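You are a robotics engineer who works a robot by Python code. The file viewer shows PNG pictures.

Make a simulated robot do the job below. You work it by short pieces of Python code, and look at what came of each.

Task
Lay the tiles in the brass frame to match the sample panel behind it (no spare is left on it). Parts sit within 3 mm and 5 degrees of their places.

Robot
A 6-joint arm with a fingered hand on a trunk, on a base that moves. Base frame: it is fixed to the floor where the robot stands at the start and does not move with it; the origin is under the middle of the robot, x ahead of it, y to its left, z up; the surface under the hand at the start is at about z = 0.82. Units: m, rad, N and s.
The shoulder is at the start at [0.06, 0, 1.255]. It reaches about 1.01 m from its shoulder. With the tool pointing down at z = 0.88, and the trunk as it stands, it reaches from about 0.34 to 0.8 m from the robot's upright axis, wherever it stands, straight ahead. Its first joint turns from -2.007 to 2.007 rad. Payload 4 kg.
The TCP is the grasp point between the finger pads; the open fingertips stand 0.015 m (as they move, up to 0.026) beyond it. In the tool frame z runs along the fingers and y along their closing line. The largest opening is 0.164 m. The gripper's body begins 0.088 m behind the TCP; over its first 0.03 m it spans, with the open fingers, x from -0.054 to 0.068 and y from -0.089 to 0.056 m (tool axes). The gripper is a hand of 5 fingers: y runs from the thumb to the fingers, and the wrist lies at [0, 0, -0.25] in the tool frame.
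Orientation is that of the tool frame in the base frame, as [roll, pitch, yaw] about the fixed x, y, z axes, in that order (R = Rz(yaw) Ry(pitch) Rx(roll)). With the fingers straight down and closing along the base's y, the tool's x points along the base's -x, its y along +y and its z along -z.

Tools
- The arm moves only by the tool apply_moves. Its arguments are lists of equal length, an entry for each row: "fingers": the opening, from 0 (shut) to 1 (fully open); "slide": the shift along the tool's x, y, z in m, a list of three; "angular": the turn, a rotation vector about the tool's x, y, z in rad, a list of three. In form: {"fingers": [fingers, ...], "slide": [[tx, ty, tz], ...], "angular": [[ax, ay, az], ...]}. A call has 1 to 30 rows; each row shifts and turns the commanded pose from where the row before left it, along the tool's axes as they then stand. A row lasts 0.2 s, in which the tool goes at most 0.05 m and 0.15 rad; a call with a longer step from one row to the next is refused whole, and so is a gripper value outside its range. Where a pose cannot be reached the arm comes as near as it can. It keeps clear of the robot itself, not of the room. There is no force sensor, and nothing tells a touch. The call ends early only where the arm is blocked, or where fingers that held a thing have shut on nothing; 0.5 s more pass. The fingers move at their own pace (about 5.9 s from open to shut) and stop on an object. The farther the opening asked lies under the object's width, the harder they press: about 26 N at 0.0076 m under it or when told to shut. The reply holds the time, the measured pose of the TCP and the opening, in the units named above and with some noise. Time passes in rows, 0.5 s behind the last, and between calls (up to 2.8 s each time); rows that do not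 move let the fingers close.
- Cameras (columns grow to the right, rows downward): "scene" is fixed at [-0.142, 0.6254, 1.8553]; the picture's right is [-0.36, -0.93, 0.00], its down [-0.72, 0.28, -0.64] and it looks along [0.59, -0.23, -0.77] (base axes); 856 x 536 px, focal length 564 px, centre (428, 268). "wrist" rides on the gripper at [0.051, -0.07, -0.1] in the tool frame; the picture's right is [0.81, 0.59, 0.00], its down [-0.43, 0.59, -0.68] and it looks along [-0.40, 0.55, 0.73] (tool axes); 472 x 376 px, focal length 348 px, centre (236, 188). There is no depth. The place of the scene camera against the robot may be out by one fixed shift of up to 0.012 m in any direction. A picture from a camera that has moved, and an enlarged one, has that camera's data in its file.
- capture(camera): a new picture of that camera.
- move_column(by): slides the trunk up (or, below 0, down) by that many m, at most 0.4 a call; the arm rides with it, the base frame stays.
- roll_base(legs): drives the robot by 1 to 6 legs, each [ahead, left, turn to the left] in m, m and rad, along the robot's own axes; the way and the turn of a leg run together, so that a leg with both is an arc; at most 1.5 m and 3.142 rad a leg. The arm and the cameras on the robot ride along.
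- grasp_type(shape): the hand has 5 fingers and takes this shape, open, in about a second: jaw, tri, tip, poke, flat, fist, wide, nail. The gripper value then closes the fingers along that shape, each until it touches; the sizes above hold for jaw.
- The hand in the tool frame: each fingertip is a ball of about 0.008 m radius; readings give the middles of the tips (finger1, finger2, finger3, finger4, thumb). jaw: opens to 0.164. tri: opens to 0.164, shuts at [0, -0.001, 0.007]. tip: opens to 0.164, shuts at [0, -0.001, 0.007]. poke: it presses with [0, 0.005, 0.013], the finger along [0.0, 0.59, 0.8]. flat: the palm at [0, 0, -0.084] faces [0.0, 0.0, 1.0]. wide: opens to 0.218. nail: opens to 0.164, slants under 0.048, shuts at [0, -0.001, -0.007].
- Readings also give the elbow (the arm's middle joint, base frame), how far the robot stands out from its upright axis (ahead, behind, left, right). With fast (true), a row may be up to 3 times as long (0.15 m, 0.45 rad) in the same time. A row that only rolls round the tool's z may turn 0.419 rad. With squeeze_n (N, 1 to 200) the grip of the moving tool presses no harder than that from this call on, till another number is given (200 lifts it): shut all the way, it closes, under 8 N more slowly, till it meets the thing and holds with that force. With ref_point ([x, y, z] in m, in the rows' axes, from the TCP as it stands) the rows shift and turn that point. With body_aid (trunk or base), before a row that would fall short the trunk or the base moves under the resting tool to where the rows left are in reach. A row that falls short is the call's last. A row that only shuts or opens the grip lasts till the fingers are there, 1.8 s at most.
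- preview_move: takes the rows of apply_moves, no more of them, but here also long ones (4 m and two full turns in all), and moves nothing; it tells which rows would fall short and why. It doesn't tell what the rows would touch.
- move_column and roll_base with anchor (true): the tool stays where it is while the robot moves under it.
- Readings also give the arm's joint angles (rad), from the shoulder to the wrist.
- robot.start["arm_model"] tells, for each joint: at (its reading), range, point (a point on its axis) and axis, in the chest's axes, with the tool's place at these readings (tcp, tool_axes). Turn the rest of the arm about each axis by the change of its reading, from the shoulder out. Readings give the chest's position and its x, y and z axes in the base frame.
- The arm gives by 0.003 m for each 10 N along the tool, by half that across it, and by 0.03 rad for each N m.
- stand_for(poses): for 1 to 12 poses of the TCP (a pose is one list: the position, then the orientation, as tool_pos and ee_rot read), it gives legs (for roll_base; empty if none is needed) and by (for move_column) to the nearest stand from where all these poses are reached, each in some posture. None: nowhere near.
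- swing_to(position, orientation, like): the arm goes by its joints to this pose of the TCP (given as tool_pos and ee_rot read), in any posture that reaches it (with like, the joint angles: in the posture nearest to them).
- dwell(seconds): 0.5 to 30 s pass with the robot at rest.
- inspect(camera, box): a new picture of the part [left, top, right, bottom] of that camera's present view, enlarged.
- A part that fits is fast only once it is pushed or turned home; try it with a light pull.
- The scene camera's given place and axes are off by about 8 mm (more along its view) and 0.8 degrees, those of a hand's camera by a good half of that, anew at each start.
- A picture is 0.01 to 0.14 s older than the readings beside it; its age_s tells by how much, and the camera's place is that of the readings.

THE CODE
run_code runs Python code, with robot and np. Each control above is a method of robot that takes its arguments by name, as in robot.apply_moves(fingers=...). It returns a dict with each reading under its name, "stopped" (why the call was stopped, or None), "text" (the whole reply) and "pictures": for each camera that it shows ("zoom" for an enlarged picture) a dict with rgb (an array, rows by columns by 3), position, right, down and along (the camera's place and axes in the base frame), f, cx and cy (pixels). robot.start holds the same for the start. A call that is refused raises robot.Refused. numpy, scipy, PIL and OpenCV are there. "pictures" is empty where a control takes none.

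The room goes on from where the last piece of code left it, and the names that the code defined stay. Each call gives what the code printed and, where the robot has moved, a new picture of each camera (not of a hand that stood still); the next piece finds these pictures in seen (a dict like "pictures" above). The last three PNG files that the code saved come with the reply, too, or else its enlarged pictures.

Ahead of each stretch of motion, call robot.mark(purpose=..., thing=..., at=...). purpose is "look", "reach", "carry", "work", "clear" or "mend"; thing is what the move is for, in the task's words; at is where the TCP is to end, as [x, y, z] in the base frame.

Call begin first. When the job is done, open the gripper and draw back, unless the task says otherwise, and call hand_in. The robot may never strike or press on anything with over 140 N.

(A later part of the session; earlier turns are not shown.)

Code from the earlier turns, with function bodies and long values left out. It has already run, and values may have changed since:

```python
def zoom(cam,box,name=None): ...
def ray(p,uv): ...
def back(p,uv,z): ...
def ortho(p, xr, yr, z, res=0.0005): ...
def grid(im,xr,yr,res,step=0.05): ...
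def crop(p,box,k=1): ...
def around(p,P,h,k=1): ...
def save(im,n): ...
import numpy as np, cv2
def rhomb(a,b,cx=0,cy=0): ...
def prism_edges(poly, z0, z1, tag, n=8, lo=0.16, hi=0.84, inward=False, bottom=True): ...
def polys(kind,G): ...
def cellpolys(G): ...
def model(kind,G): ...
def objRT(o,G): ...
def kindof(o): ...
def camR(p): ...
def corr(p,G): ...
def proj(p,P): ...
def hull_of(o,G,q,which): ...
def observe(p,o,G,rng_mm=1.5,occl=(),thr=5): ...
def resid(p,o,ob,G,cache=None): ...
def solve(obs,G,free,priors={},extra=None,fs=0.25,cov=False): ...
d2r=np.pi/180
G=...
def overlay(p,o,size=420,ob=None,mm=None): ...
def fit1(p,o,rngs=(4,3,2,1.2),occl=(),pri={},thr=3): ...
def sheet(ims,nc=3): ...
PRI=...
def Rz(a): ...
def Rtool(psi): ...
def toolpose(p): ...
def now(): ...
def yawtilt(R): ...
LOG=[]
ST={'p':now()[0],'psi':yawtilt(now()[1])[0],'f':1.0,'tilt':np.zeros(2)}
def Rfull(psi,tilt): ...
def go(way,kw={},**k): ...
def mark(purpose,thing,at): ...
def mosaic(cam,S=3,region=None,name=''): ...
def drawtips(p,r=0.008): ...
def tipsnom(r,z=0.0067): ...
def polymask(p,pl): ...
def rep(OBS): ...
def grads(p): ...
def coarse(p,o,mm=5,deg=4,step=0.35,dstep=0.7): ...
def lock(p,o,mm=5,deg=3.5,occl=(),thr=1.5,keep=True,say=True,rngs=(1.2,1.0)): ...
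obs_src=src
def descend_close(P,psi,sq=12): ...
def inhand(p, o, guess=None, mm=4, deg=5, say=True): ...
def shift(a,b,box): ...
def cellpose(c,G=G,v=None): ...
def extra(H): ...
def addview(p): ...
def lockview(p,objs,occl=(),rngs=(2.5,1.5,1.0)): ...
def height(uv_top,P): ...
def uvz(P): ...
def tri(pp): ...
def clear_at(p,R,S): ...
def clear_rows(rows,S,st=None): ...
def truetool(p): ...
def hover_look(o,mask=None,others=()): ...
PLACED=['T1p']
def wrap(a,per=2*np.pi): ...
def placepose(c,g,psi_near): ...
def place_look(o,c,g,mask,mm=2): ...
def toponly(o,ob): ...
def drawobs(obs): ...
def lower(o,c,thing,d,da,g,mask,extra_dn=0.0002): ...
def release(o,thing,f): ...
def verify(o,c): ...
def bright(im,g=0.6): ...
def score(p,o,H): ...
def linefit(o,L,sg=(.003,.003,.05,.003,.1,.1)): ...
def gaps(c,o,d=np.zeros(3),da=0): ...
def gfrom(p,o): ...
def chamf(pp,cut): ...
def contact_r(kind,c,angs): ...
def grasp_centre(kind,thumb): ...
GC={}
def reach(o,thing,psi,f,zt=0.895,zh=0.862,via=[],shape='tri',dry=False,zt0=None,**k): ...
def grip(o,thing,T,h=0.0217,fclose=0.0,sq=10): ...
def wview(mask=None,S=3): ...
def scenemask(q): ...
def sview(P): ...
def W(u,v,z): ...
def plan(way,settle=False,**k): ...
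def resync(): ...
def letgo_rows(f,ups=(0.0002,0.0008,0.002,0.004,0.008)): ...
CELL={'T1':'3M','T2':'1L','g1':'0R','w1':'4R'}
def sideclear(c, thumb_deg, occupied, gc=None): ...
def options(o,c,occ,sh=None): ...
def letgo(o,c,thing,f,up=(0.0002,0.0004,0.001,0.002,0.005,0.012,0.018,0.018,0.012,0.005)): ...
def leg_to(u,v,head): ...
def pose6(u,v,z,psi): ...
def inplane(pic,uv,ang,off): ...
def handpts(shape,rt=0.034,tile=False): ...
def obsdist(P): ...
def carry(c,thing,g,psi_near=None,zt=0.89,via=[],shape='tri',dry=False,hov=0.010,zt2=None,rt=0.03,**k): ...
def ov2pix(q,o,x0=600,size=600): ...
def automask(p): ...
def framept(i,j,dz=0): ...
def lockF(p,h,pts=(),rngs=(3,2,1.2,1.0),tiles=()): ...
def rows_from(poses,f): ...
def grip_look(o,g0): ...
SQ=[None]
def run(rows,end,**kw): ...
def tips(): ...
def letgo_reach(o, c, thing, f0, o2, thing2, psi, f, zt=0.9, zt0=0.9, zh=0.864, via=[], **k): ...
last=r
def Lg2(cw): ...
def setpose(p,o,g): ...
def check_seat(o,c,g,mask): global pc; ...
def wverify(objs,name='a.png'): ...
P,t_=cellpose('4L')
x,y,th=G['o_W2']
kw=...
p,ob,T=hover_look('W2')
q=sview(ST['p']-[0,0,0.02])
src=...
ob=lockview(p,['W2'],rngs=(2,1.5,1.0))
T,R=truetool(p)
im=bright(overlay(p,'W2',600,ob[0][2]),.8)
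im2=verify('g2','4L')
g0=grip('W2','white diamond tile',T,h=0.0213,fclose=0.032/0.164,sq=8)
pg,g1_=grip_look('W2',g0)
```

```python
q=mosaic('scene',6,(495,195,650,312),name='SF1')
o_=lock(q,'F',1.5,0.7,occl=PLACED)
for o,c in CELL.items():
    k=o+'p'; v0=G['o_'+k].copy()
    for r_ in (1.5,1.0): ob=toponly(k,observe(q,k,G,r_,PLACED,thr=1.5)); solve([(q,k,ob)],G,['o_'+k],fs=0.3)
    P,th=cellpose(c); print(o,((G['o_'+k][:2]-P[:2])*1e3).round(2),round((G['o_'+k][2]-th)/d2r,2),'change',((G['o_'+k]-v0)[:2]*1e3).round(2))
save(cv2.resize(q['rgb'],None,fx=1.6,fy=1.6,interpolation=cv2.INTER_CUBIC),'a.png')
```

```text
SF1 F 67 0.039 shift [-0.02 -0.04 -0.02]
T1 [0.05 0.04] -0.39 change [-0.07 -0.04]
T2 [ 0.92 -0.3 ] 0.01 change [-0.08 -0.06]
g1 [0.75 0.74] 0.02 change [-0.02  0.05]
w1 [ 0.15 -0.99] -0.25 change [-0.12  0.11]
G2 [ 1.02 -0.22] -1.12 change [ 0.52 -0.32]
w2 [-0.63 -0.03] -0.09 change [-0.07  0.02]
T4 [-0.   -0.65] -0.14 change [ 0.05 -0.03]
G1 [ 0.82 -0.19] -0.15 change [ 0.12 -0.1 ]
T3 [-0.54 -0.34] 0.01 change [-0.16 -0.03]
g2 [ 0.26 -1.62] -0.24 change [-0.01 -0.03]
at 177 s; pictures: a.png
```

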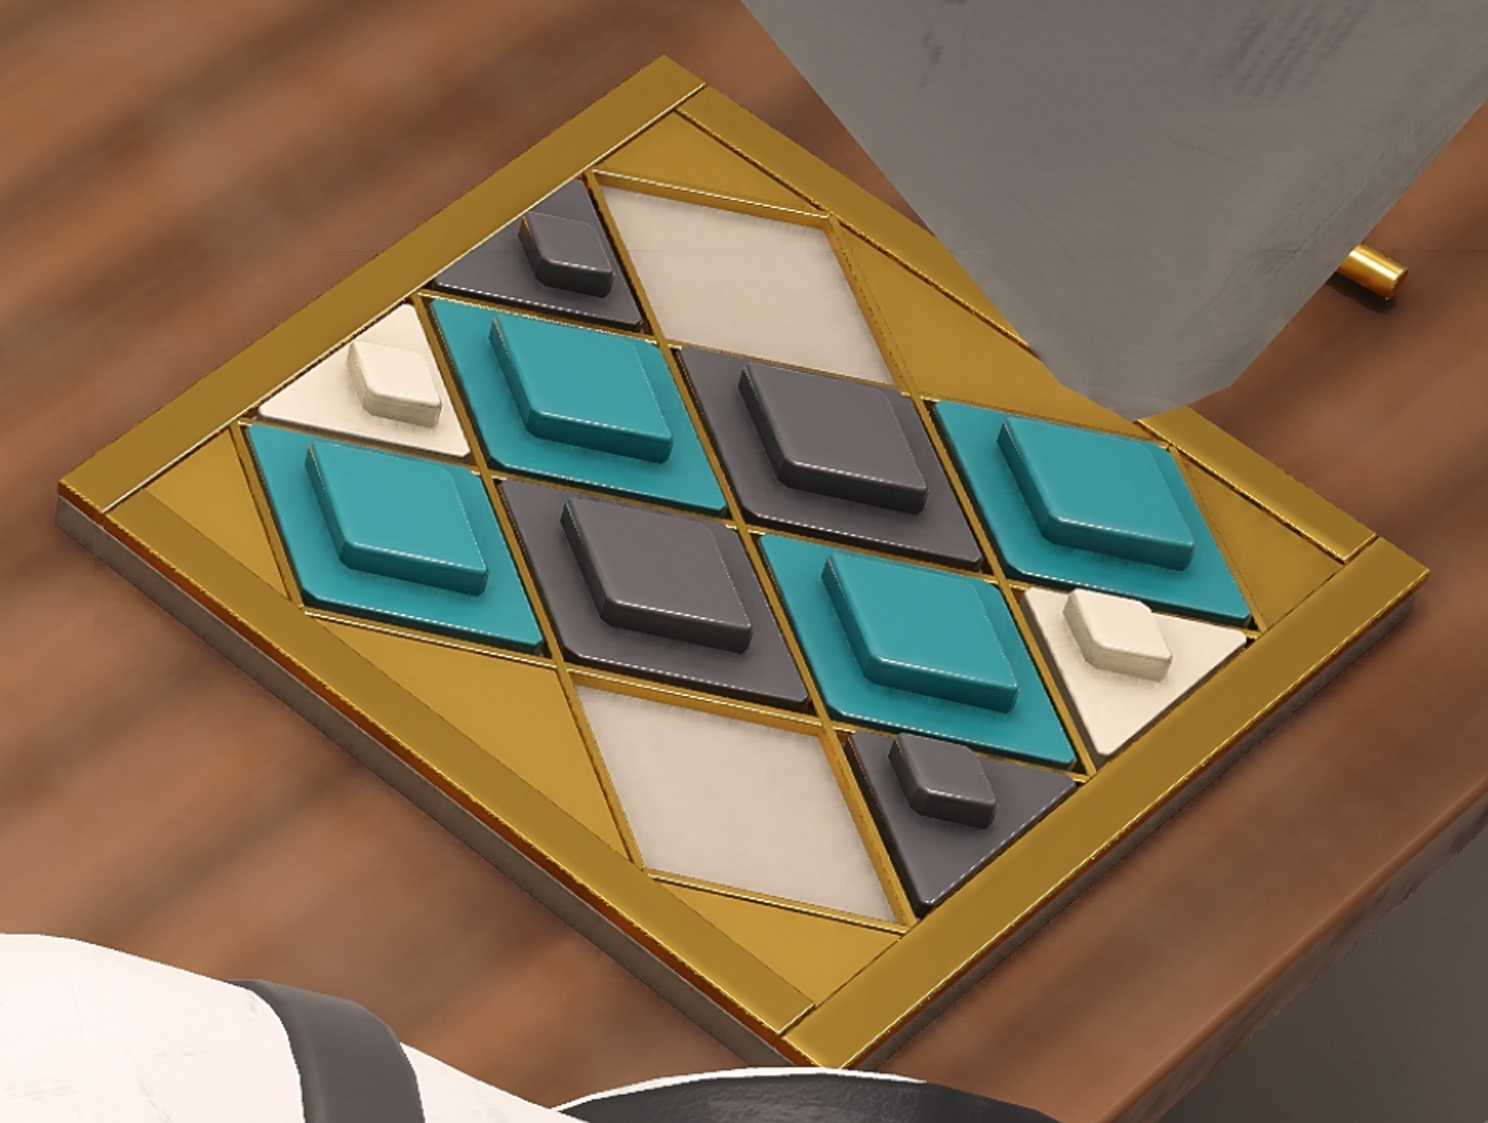

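```python
SF1=q; P,t_=cellpose('2R'); G['o_G2p']=np.array([P[0]+.0005,P[1]+.0001,t_+0.25*d2r])
def place_look_w(o,c,g,mm=1.2):
    global pw
    p=pw=wview(); h=o+'h'; g,obh=inhand(p,o,g,mm,1.4); P,th=cellpose(c)
    PRI['v_'+p['name']]=(np.zeros(6),np.array([.0012]*3+[.003]*3))
    for tiles,rn in (((),(3,3,2,1.2)),(PLACED,(1.5,1.0))):
        ob=lockF(p,h,rngs=rn,tiles=tiles); setpose(p,h,g); v=G['o_'+h]; d=P-v[[0,1,3]]; da=wrap(th-v[2],np.pi)
        print('d',(d*1e3).round(2),round(da/d2r,2),'tool-cmd',((truetool(p)[0]-ST['p'])*1e3).round(1),((np.array(last['tool_pos'])-ST['p'])*1e3).round(1))
    save(bright(drawobs(ob+[(p,h,obh)])[:850],0.75),'b.png')
    save(bright(np.hstack([pg['rgb'][200:700,400:1050],p['rgb'][200:700,400:1050]]),0.7),'a.png')
    return d,da,g
SQ[0]=4.5
r=carry('3L','white diamond tile',g1_,psi_near=21*d2r,zt=1.02,zt2=0.93,via=[W(.61,0.33,1.115),W(.56,0.11,1.115)],shape='jaw',rt=0.025,hov=0.010,turn=(0.15,0.92),acc=0.012,rad=0.09,vmax=0.047); tips()
d,da,g2_=place_look_w('W2','3L',g1_)
```

```text
clearance (np.float64(0.033), 'holder', 0) 34 psi 20.736312858811633 every row is in reach
rows 34 t 183.9 stopped None pos [0.5016 0.0079 0.8663] err mm [-1.8 -1.8  3. ] rot err deg [ 0.04 -0.16 -0.34] open 0.0377
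tips r [25.2 24.5 25.2 26.2 22.4] z [5.7 4.2 4.8 5.7 4.8]
in hand W2 17 0.066 T mm [-0.13  2.6  21.93] rot [  -0.39   -0.21 -179.57] world [ 0.5009  0.0104 -2.7782  0.8444 -0.0065 -0.0008]
W105_/F:13:0.02
[] [-0.7  0.3  0.4 -0.5 -0.6 -0.4]
d [  0.76   1.46 -12.9 ] 0.22 tool-cmd [-0.8 -1.6  3. ] [-0.1 -0.9  3.2]
W105_/F:12:0.18 W105_/T1p:16:0.10 W105_/G2p:6:0.40 W105_/g2p:28:0.34
[] [-1.2 -0.3 -0.  -2.5  0.3 -1. ]
d [  0.55   1.98 -12.95] 0.15 tool-cmd [-0.6 -2.1  3. ] [-0.1 -0.9  3.2]
at 184 s; pictures: scene, wrist, b.png, a.png
```

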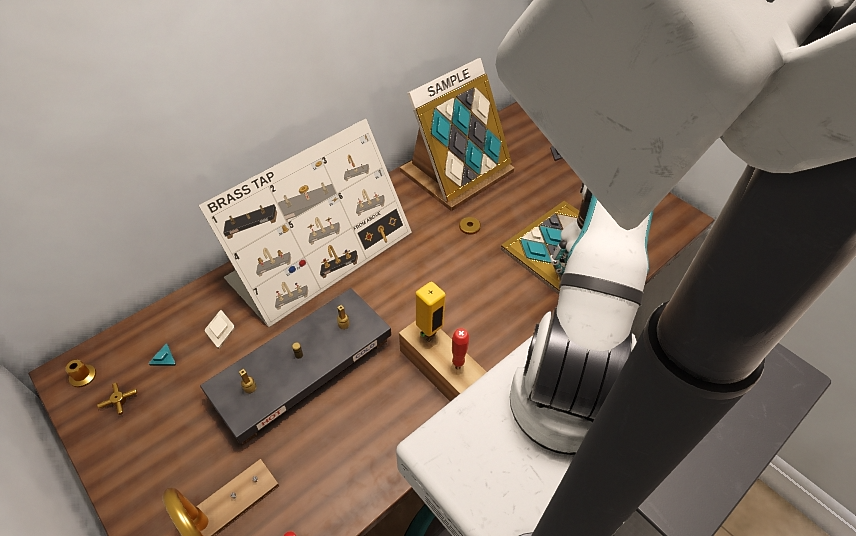

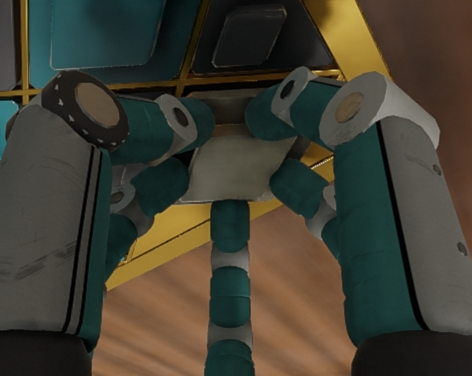

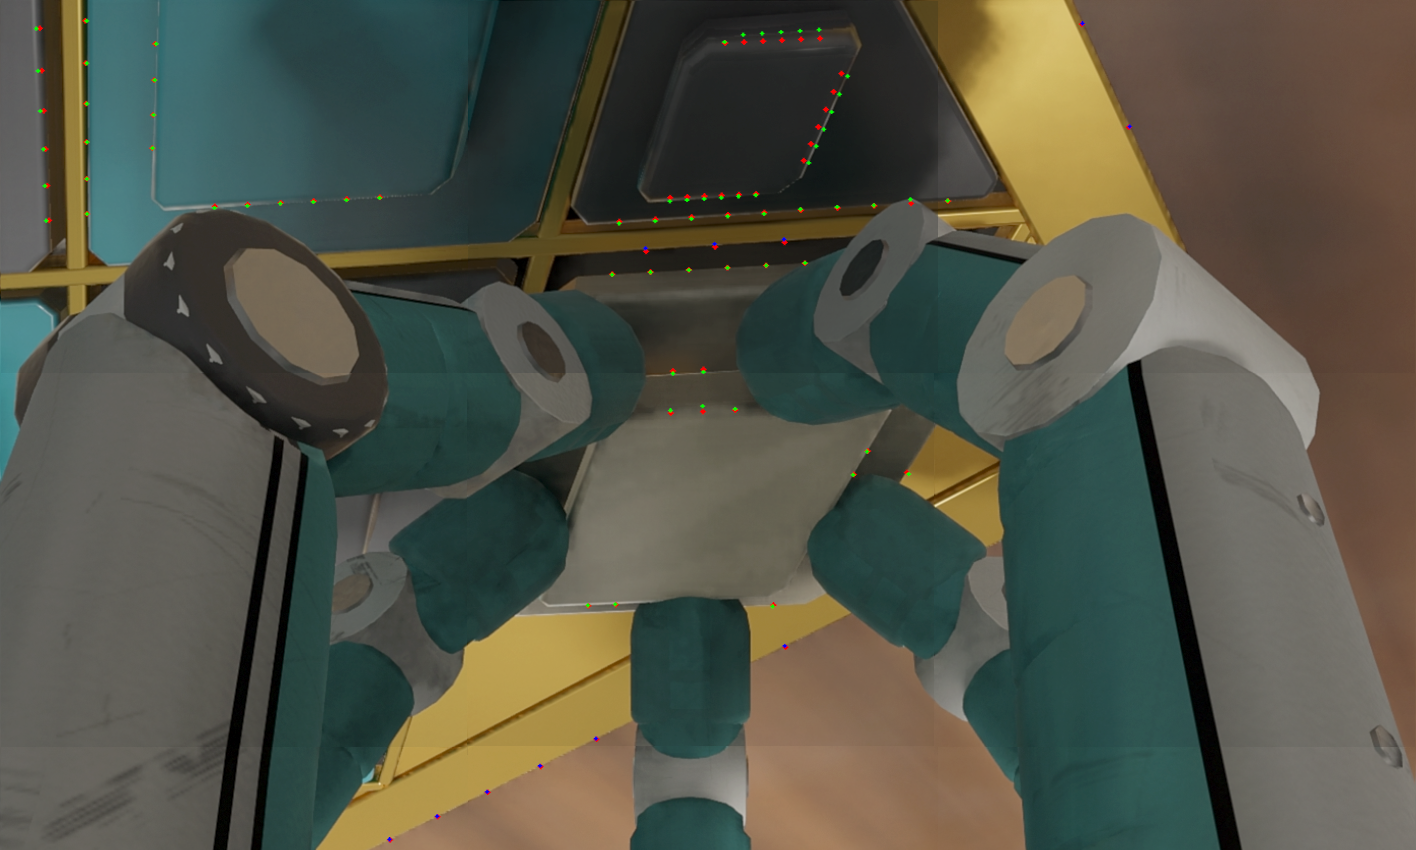

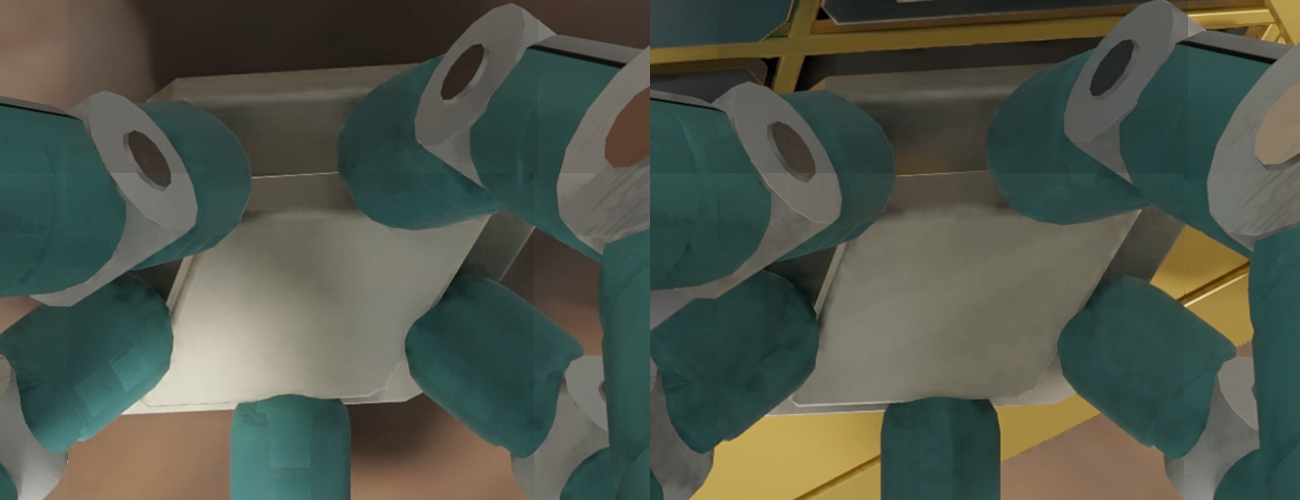

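```python
ob=lockF(pw,'W2h',[((-1,1),(545,247)),((0,0),(76,277))],rngs=(1.5,1.0),tiles=['T1p']); setpose(pw,'W2h',g2_); P,th=cellpose('3L'); v=G['o_W2h']; d=P-v[[0,1,3]]; da=wrap(th-v[2],np.pi); print(d*1e3,da/d2r)
# the grey triangle from three views, with height and tilt free
Pg,tg=cellpose('4L'); G['o_g2xp']=np.array([*G['o_g2p'],Pg[2],0,0]); pv=[x for x in (pw,SF1)]
for r_ in (1.5,1.0):
    oo=[(a,'g2xp',toponly('g2xp',observe(a,'g2xp',G,r_,[k for k in PLACED if k!='g2p'],thr=1.2))) for a in pv]; solve(oo,G,['o_g2xp'],fs=0.4)
vv=G['o_g2xp']; print('g2',(vv[[0,1,3]]-Pg)*1e3,(vv[2]-tg)/d2r,vv[4:]/d2r)
assert abs(d[0]-0.0007)<0.0006 and abs(d[1]-0.0016)<0.0006
e=lower('W2','3L','white diamond tile',d+[0,0,0.0005],da,g2_,None,extra_dn=0.0); tips()
```

```text
W105_/F:13:0.05 W105_/T1p:16:0.12
[ 0.5 -0.4  1.2  0.8] [-0.9  0.2 -0.2 -1.  -0.6 -0.2]
[  0.6674   1.8923 -13.3184] 0.22422766908360234
g2 [-0.0844 -1.5215  0.7315] -0.3036449718213527 [-1.7478 -0.2351]
rows 3 t 184.8 stopped None pos [0.5025 0.0096 0.8544] err mm [-1.4 -2.   3.9] rot err deg [ 0.06 -0.1  -0.07] open 0.0377
[0.5023, 0.0107, 0.8541]
W106_/F:9:0.01
[] [-0.6  0.1  0.3 -0.2 -0.5 -0.2]
W106_/F:9:0.17 W106_/T1p:14:0.29 W106_/g2p:25:0.29
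[] [-1.1 -0.7  0.  -2.3  1.4 -2.1]
by hand pose: tile - cell [ 0.05 -0.38  0.79] 0.43
tips r [25.2 24.5 25.2 26.2 22.4] z [5.7 4.2 4.8 5.7 4.8]
at 185 s; pictures: scene, wrist, a.png
```

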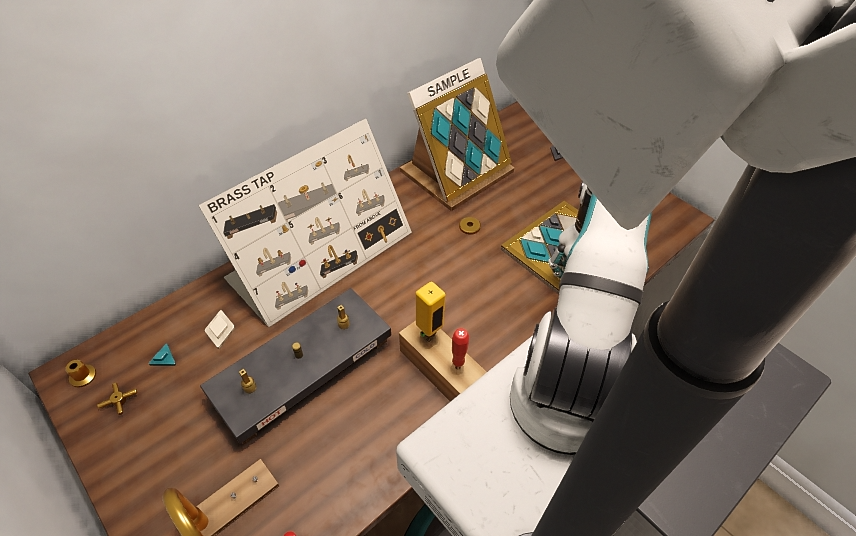

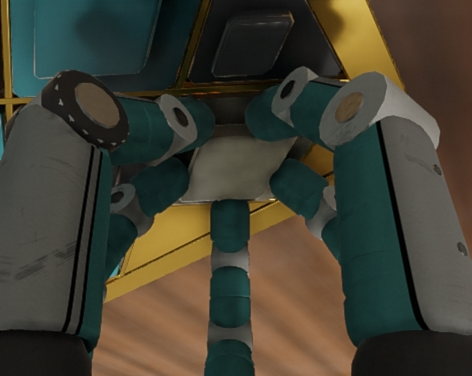

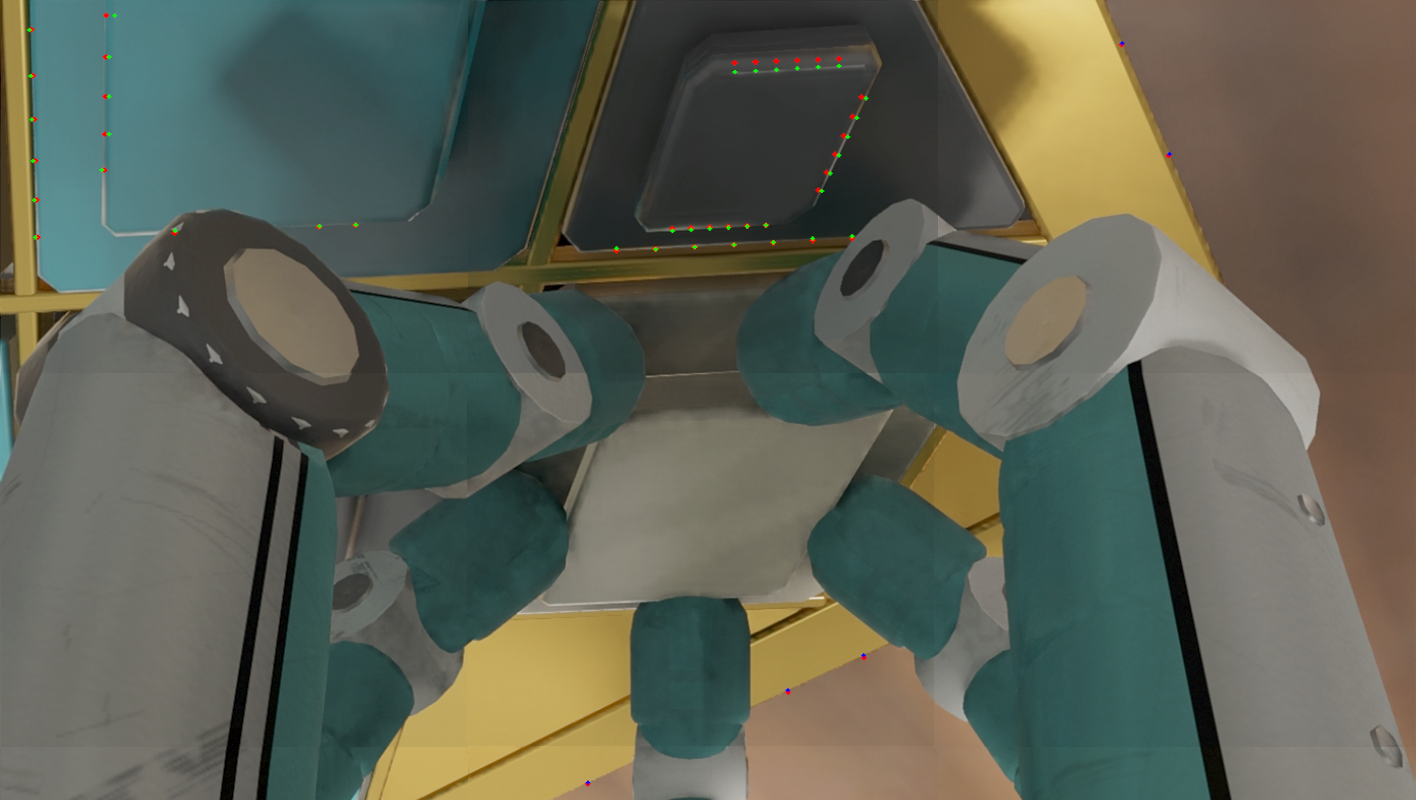

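```python
mark('clear','white diamond tile',ST['p']+[0,0,0.05]); run(*letgo_rows(0.043/0.164,(0,))); PLACED.append('W2p'); CELL['W2']='3L'; tips(); resync()
pW2=pc
GC['W1']=np.array([0,-0.003]); x,y,th=G['o_W1']
kw=dict(shape='jaw',zt0=0.93,zt=0.94,zh=0.868,via=[W(.55,0.10,1.115),W(.65,0.31,1.11),W(.79,0.535,1.03)],settle=True,rad=0.09,turn=(0.05,0.7),vmax=0.048,acc=0.014)
reach('W1','white diamond tile',th,0.043/0.164,dry=True,**kw); GC['W1']=np.array([0,-0.003])
```

```text
rows 1 t 185.9 stopped None pos [0.5025 0.0091 0.8551] err mm [-1.5 -2.5  4.6] rot err deg [-0.01 -0.09  0.  ] open 0.0427
tips r [29.5 28.8 28.8 29.6 28.5] z [6.4 6.5 6.1 6.6 7.3]
clearance (np.float64(0.0193), 'card', 28) 29 at grasp (np.float64(0.0157), 'card') every row is in reach
at 186 s; pictures: scene, wrist
```

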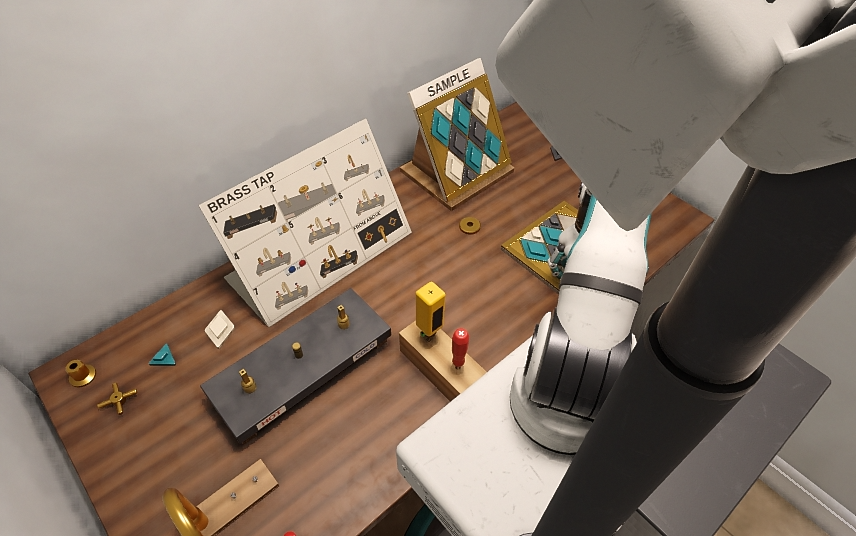

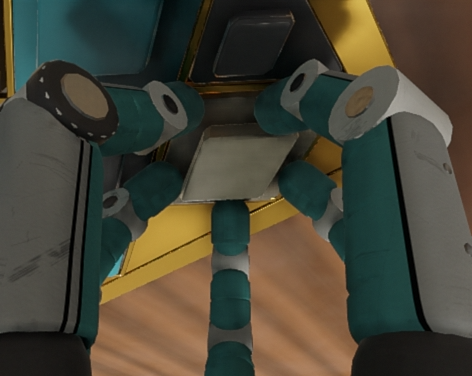

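```python
pW2b=wview()
r=reach('W1','white diamond tile',th,0.043/0.164,**kw)
p,ob,T=hover_look('W1'); q=sview(ST['p']+[0,0,0.02])
PRI['v_'+p['name']]=(np.zeros(6),np.array([.0012]*3+[.003]*3))
ob=lockview(p,['W1'],rngs=(1.5,1.0)); T,R=truetool(p); print(T,(T-ST['p'])*1e3)
save(np.hstack([bright(overlay(p,'W1',528,ob[0][2]),.8),drawtips(q)]),'a.png')
```

```text
clearance (np.float64(0.0185), 'card', 28) 29 at grasp (np.float64(0.0143), 'card') every row is in reach
rows 29 t 192.7 stopped None pos [0.6481 0.7952 0.8677] err mm [-0.8 -0.3 -0.3] rot err deg [ 0.17 -0.29  0.13] open 0.042
W108_ W1 40 0.078 shift [-0.93  0.03 -0.  ]
W108_/W1:40:0.05
true tool [0.6487 0.795  0.8681] minus cmd mm [-0.1 -0.5  0.1] read-cmd [ 0.4 -0.  -0.7]
W108_/W1:40:0.04
[0.6488 0.795  0.8681] [-0.0998 -0.5169  0.1188]
at 193 s; pictures: scene, wrist, a.png
```

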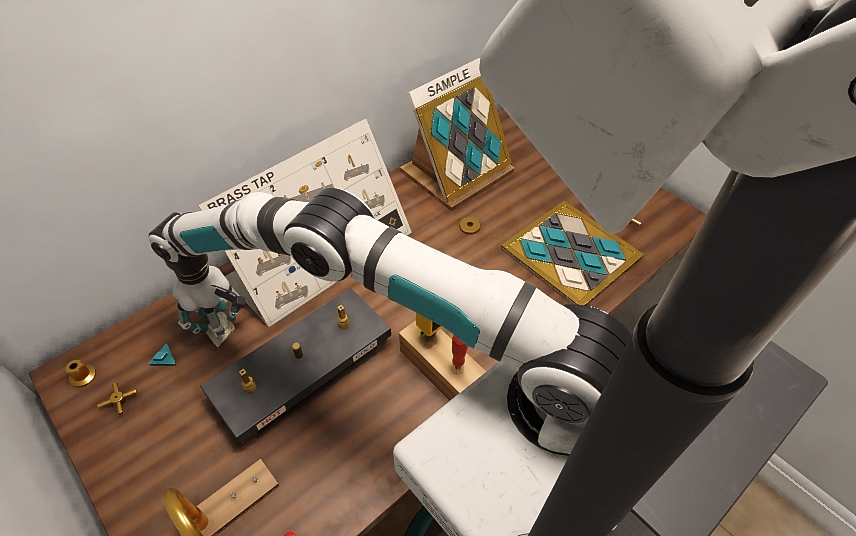

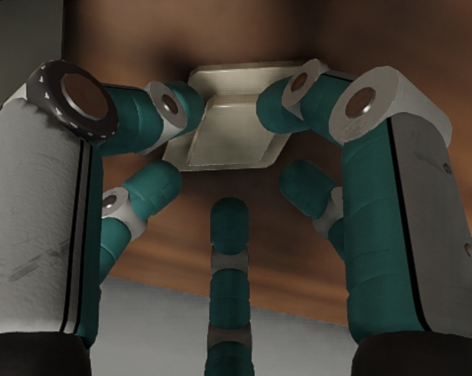

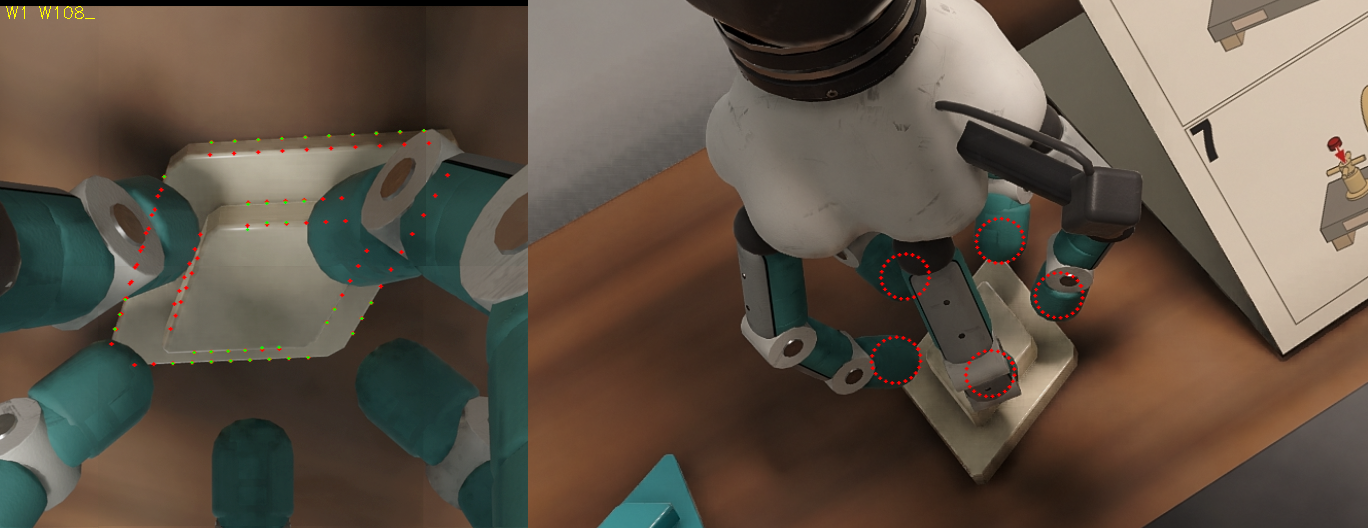

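```python
im=verify('W2','3L'); save(im,'b.png')
g0=grip('W1','white diamond tile',ST['p']+(T-ST['p'])*[.7,.7,0],h=0.0214,fclose=0.032/0.164,sq=8)
pg,g1_=grip_look('W1',g0)
```

```text
laid W2 3L [-0.14  0.53] 0.06 0.09
rows 6 t 194.8 stopped None pos [0.6478 0.7941 0.8423] err mm [-1.1 -1.4  0.4] rot err deg [ 0.05 -0.29  0.18] open 0.0338
tips r [26.2 26.1 25.6 26.8 24.2] z [6.7 7.  6.8 6.8 5.7] [0.6486, 0.7965, 0.8429]
in hand W1 22 0.113 T mm [-0.01  1.93 22.09] rot [-0.84  0.84  0.23] world [ 0.6483  0.796  -0.1839  0.8202 -0.013   0.0098]
[[-25.3, -9.8, 14.9], [-15.3, 19.1, 15.1], [14.4, 18.8, 15.8], [25.0, -11.1, 15.5], [-0.2, -26.4, 16.0]]
at 195 s; pictures: scene, wrist, b.png, a.png
```

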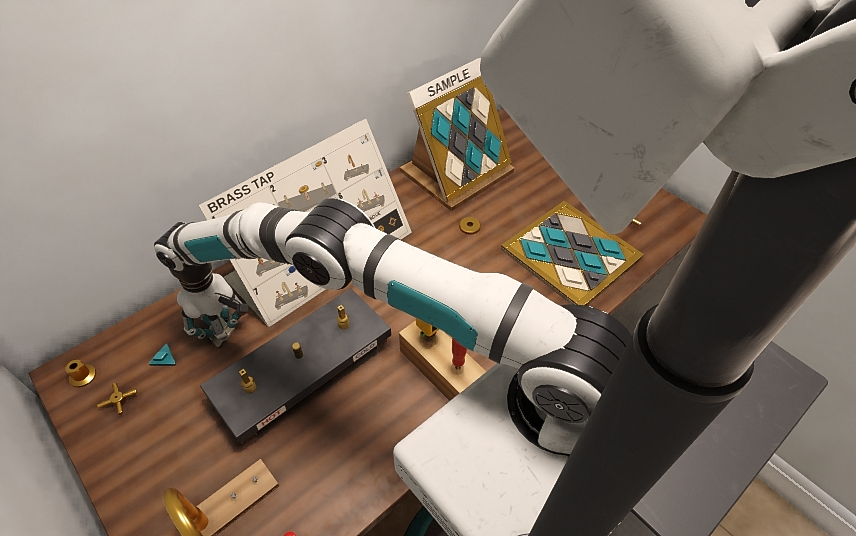

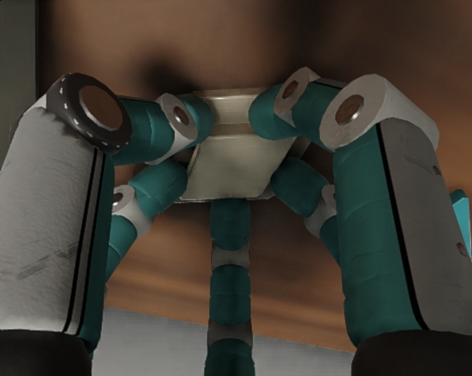

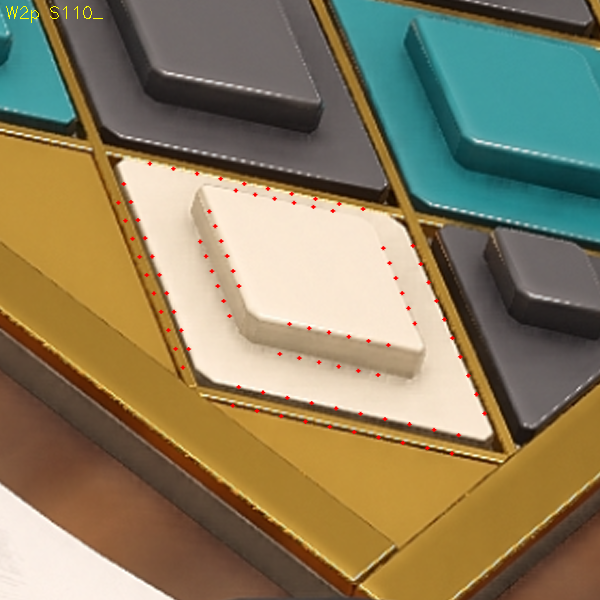

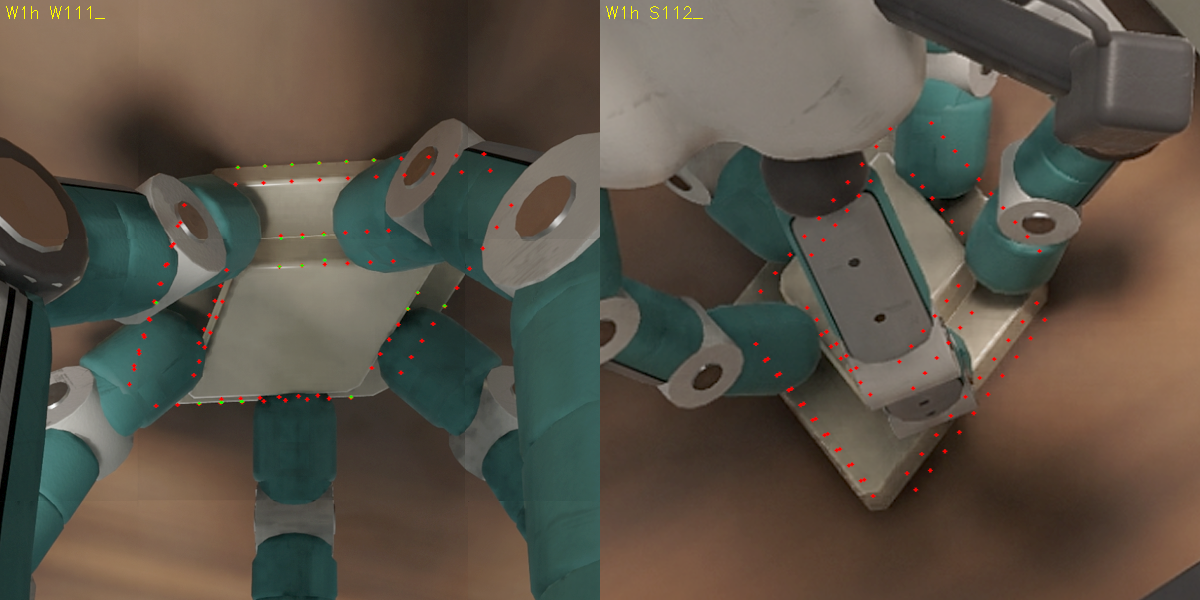

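```python
import inspect as _i
r=robot.capture(camera='wrist'); print(r['text'][:600])
p=wview(); gg,ob=inhand(p,'W1',g1_,2,2.1)
save(bright(p['rgb'],0.7),'a.png')
```

```text
taken
in hand W1 21 0.066 T mm [ 0.07  2.1  22.31] rot [-0.92  1.13  0.64] world [ 0.6482  0.7962 -0.1768  0.82   -0.0144  0.0148]
at 195 s; pictures: a.png
```

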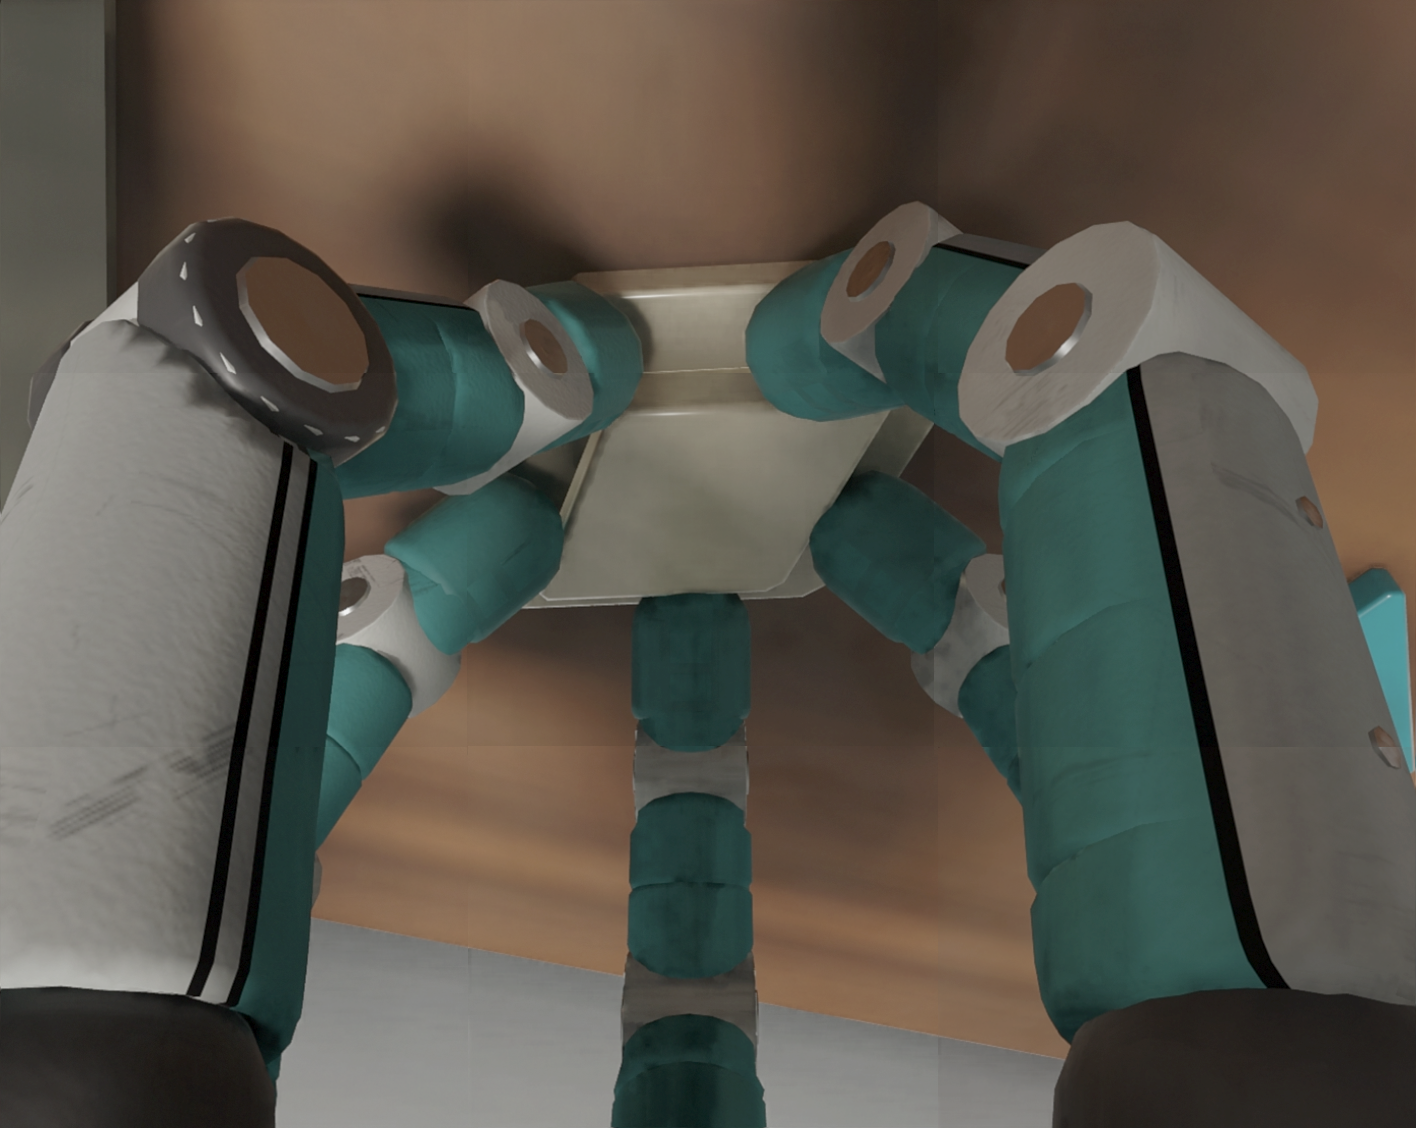

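```python
for r,p,R,st in LOG[-26:]:
    ft=np.array(r['fingertips']); print(r['clock'],r['shape'],'f',round(st['f']*0.164,4),'open',r['opening'],'z',round(p[2],4),(np.hypot(ft[:,0],ft[:,1])*1e3).round(1),(ft[:,2]*1e3).round(1))
```

```text
116.0 jaw f 0.027 open 0.0381 z 0.8593 [24.1 22.5 22.5 23.3 19.2] [3.9 4.1 4.2 3.8 2.6]
120.8 jaw f 0.043 open 0.0433 z 0.8887 [29.4 29.5 29.4 29.3 28.9] [6.8 7.7 7.  6.4 6.5]
125.0 jaw f 0.043 open 0.0433 z 0.8628 [29.4 29.5 29.4 29.3 28.9] [6.8 7.7 7.  6.4 6.5]
127.1 jaw f 0.032 open 0.0395 z 0.8421 [24.9 24.2 25.  25.  22.2] [5.7 6.1 4.5 4.7 3.8]
131.6 jaw f 0.032 open 0.0381 z 0.8651 [23.9 25.2 26.5 25.9 22.7] [6.2 5.7 6.1 6.1 4.8]
132.6 jaw f 0.032 open 0.0379 z 0.8551 [25.6 24.4 25.  25.9 22.7] [5.6 5.4 5.3 6.1 4.8]
133.7 jaw f 0.043 open 0.0418 z 0.8553 [26.7 25.9 26.5 29.6 26.3] [5.4 5.8 6.  5.3 5.4]
138.1 jaw f 0.043 open 0.0437 z 0.8626 [30.5 28.4 29.6 29.2 29.6] [6.  5.6 6.4 6.5 6.3]
140.4 jaw f 0.032 open 0.038 z 0.8405 [24.7 25.1 24.6 25.3 22.2] [5.4 4.9 4.9 4.4 5. ]
144.9 jaw f 0.032 open 0.0372 z 0.8624 [25.9 25.1 25.4 25.8 22.2] [6.4 6.3 5.2 5.9 5. ]
146.0 jaw f 0.032 open 0.0386 z 0.856 [25.9 25.1 25.4 25.5 23.6] [6.4 6.3 5.2 5.1 4. ]
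147.1 jaw f 0.043 open 0.0419 z 0.8556 [27.8 27.3 26.2 26.8 24.1] [5.9 5.3 6.7 5.8 3.8]
149.7 jaw f 0.029 open 0.0293 z 1.1091 [22.  22.7 23.  21.  22.3] [6.6 6.6 6.1 7.3 5.2]
152.6 jaw f 0.029 open 0.0293 z 1.1083 [22.  22.7 23.  21.  22.3] [6.6 6.6 6.1 7.3 5.2]
155.4 jaw f 0.029 open 0.0296 z 0.8633 [22.  22.7 23.9 21.  22.3] [6.6 6.6 5.5 7.3 5.2]
157.8 jaw f 0.0145 open 0.0217 z 0.8405 [18.  16.4 15.4 17.2 14.8] [4.7 5.1 5.  5.8 4.4]
164.8 jaw f 0.0145 open 0.0227 z 0.8648 [17.8 15.8 15.8 17.2 14.8] [5.8 5.  5.6 5.8 4.4]
165.8 jaw f 0.0145 open 0.0227 z 0.8553 [17.8 15.8 15.8 17.2 14.8] [5.8 5.  5.6 5.8 4.4]
168.0 jaw f 0.027 open 0.0267 z 0.9043 [21.2 20.9 22.  20.6 22.1] [7.6 5.6 5.8 7.4 6.1]
174.5 jaw f 0.043 open 0.043 z 0.8615 [28.4 30.  28.8 29.2 30.8] [7.2 7.4 5.8 7.2 6.4]
176.5 jaw f 0.032 open 0.0373 z 0.8427 [25.6 25.1 25.1 24.8 21.4] [6.4 5.9 6.3 6.2 3.9]
183.9 jaw f 0.032 open 0.0377 z 0.8663 [25.2 24.5 25.2 26.2 22.4] [5.7 4.2 4.8 5.7 4.8]
184.8 jaw f 0.032 open 0.0377 z 0.8544 [25.2 24.5 25.2 26.2 22.4] [5.7 4.2 4.8 5.7 4.8]
185.9 jaw f 0.043 open 0.0427 z 0.8551 [29.5 28.8 28.8 29.6 28.5] [6.4 6.5 6.1 6.6 7.3]
192.7 jaw f 0.043 open 0.042 z 0.8677 [30.  30.  29.5 29.5 30.9] [7.2 6.4 6.7 6.3 6.6]
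194.8 jaw f 0.032 open 0.0338 z 0.8423 [26.2 26.1 25.6 26.8 24.2] [6.7 7.  6.8 6.8 5.7]
at 195 s; pictures: none, as the robot has not moved
```

```python
mark('reach','white diamond tile',ST['p'])
r=run(*letgo_rows(0.029/0.164,(0,))); tips()
pg=wview(); g1_,ob=inhand(pg,'W1',g1_,2,2.1)
save(bright(pg['rgb'][100:800,300:1100],0.7),'a.png')
for via in ([W(.79,.535,1.03),W(.65,.31,1.11),W(.57,.10,1.115)],):
    carry('1R','white diamond tile',g1_,psi_near=21*d2r,zt=0.93,zt2=0.93,via=via,shape='jaw',rt=0.025,hov=0.010,turn=(0.15,0.92),acc=0.012,rad=0.09,vmax=0.047,dry=True)
print(placepose('1R',g1_,21*d2r))
```

```text
rows 1 t 195.7 stopped None pos [0.6488 0.795  0.8418] err mm [-0.1 -0.5 -0.1] rot err deg [ 0.18 -0.38  0.09] open 0.0331
tips r [24.6 24.2 25.1 24.1 22.3] z [6.4 6.5 5.8 5.9 4.7]
in hand W1 19 0.033 T mm [-0.19  1.92 21.91] rot [-1.    0.88  0.3 ] world [ 0.6494  0.7969 -0.1842  0.8199 -0.0132  0.0095]
clearance (np.float64(0.0166), 'card', 0) 35 psi 20.725799761843945 every row is in reach
(array([ 0.6557, -0.0807,  0.8534]), np.float64(0.3617334459532335))
at 196 s; pictures: scene, wrist, a.png
```

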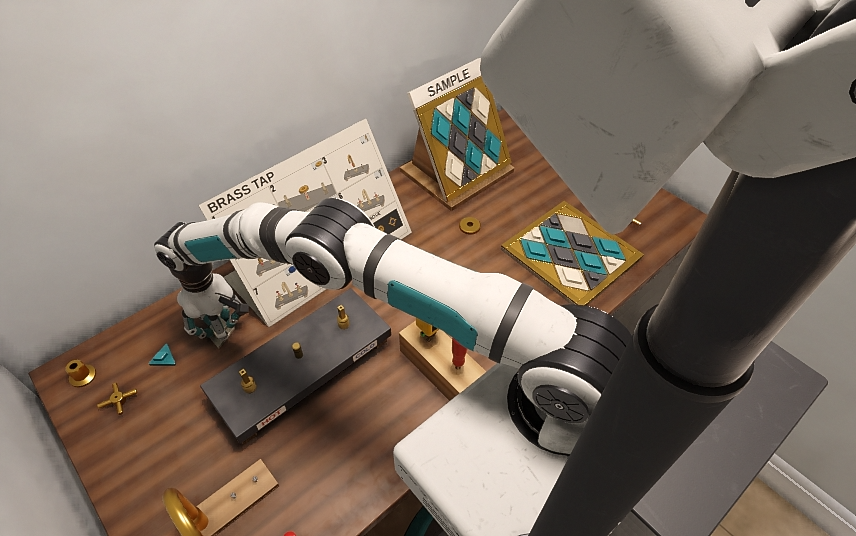

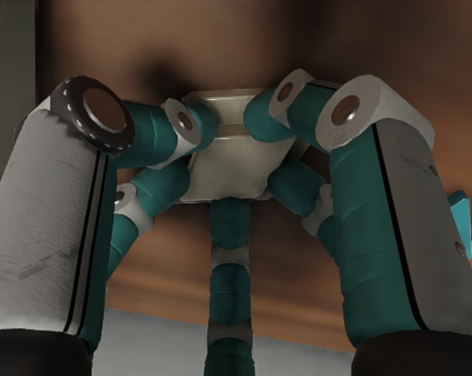

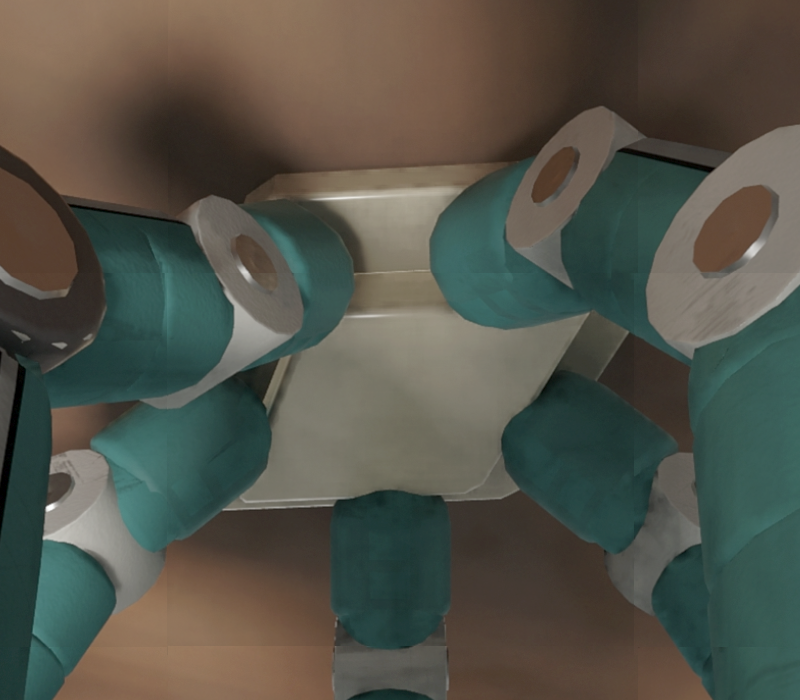

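```python
mark('carry','white diamond tile',placepose('1R',g1_,21*d2r)[0])
r=run(*letgo_rows(ST['f'],(0.001,0.002,0.003,0.003))); tips()
p=wview(); g1b,ob=inhand(p,'W1',g1_,2,2.1)
save(bright(np.hstack([pg['rgb'][100:800,300:1100],p['rgb'][100:800,300:1100]]),0.7),'a.png')
```

```text
rows 4 t 196.8 stopped None pos [0.6483 0.7954 0.851 ] err mm [-0.5 -0.1  0.1] rot err deg [ 0.14 -0.29  0.16] open 0.0331
tips r [24.3 24.2 24.9 24.1 20.7] z [6.3 6.5 6.4 5.9 5. ]
in hand W1 16 0.029 T mm [-0.2   1.86 21.75] rot [-1.17  0.9   0.31] world [ 0.649   0.7972 -0.1828  0.8292 -0.017   0.0112]
at 197 s; pictures: scene, wrist, a.png
```

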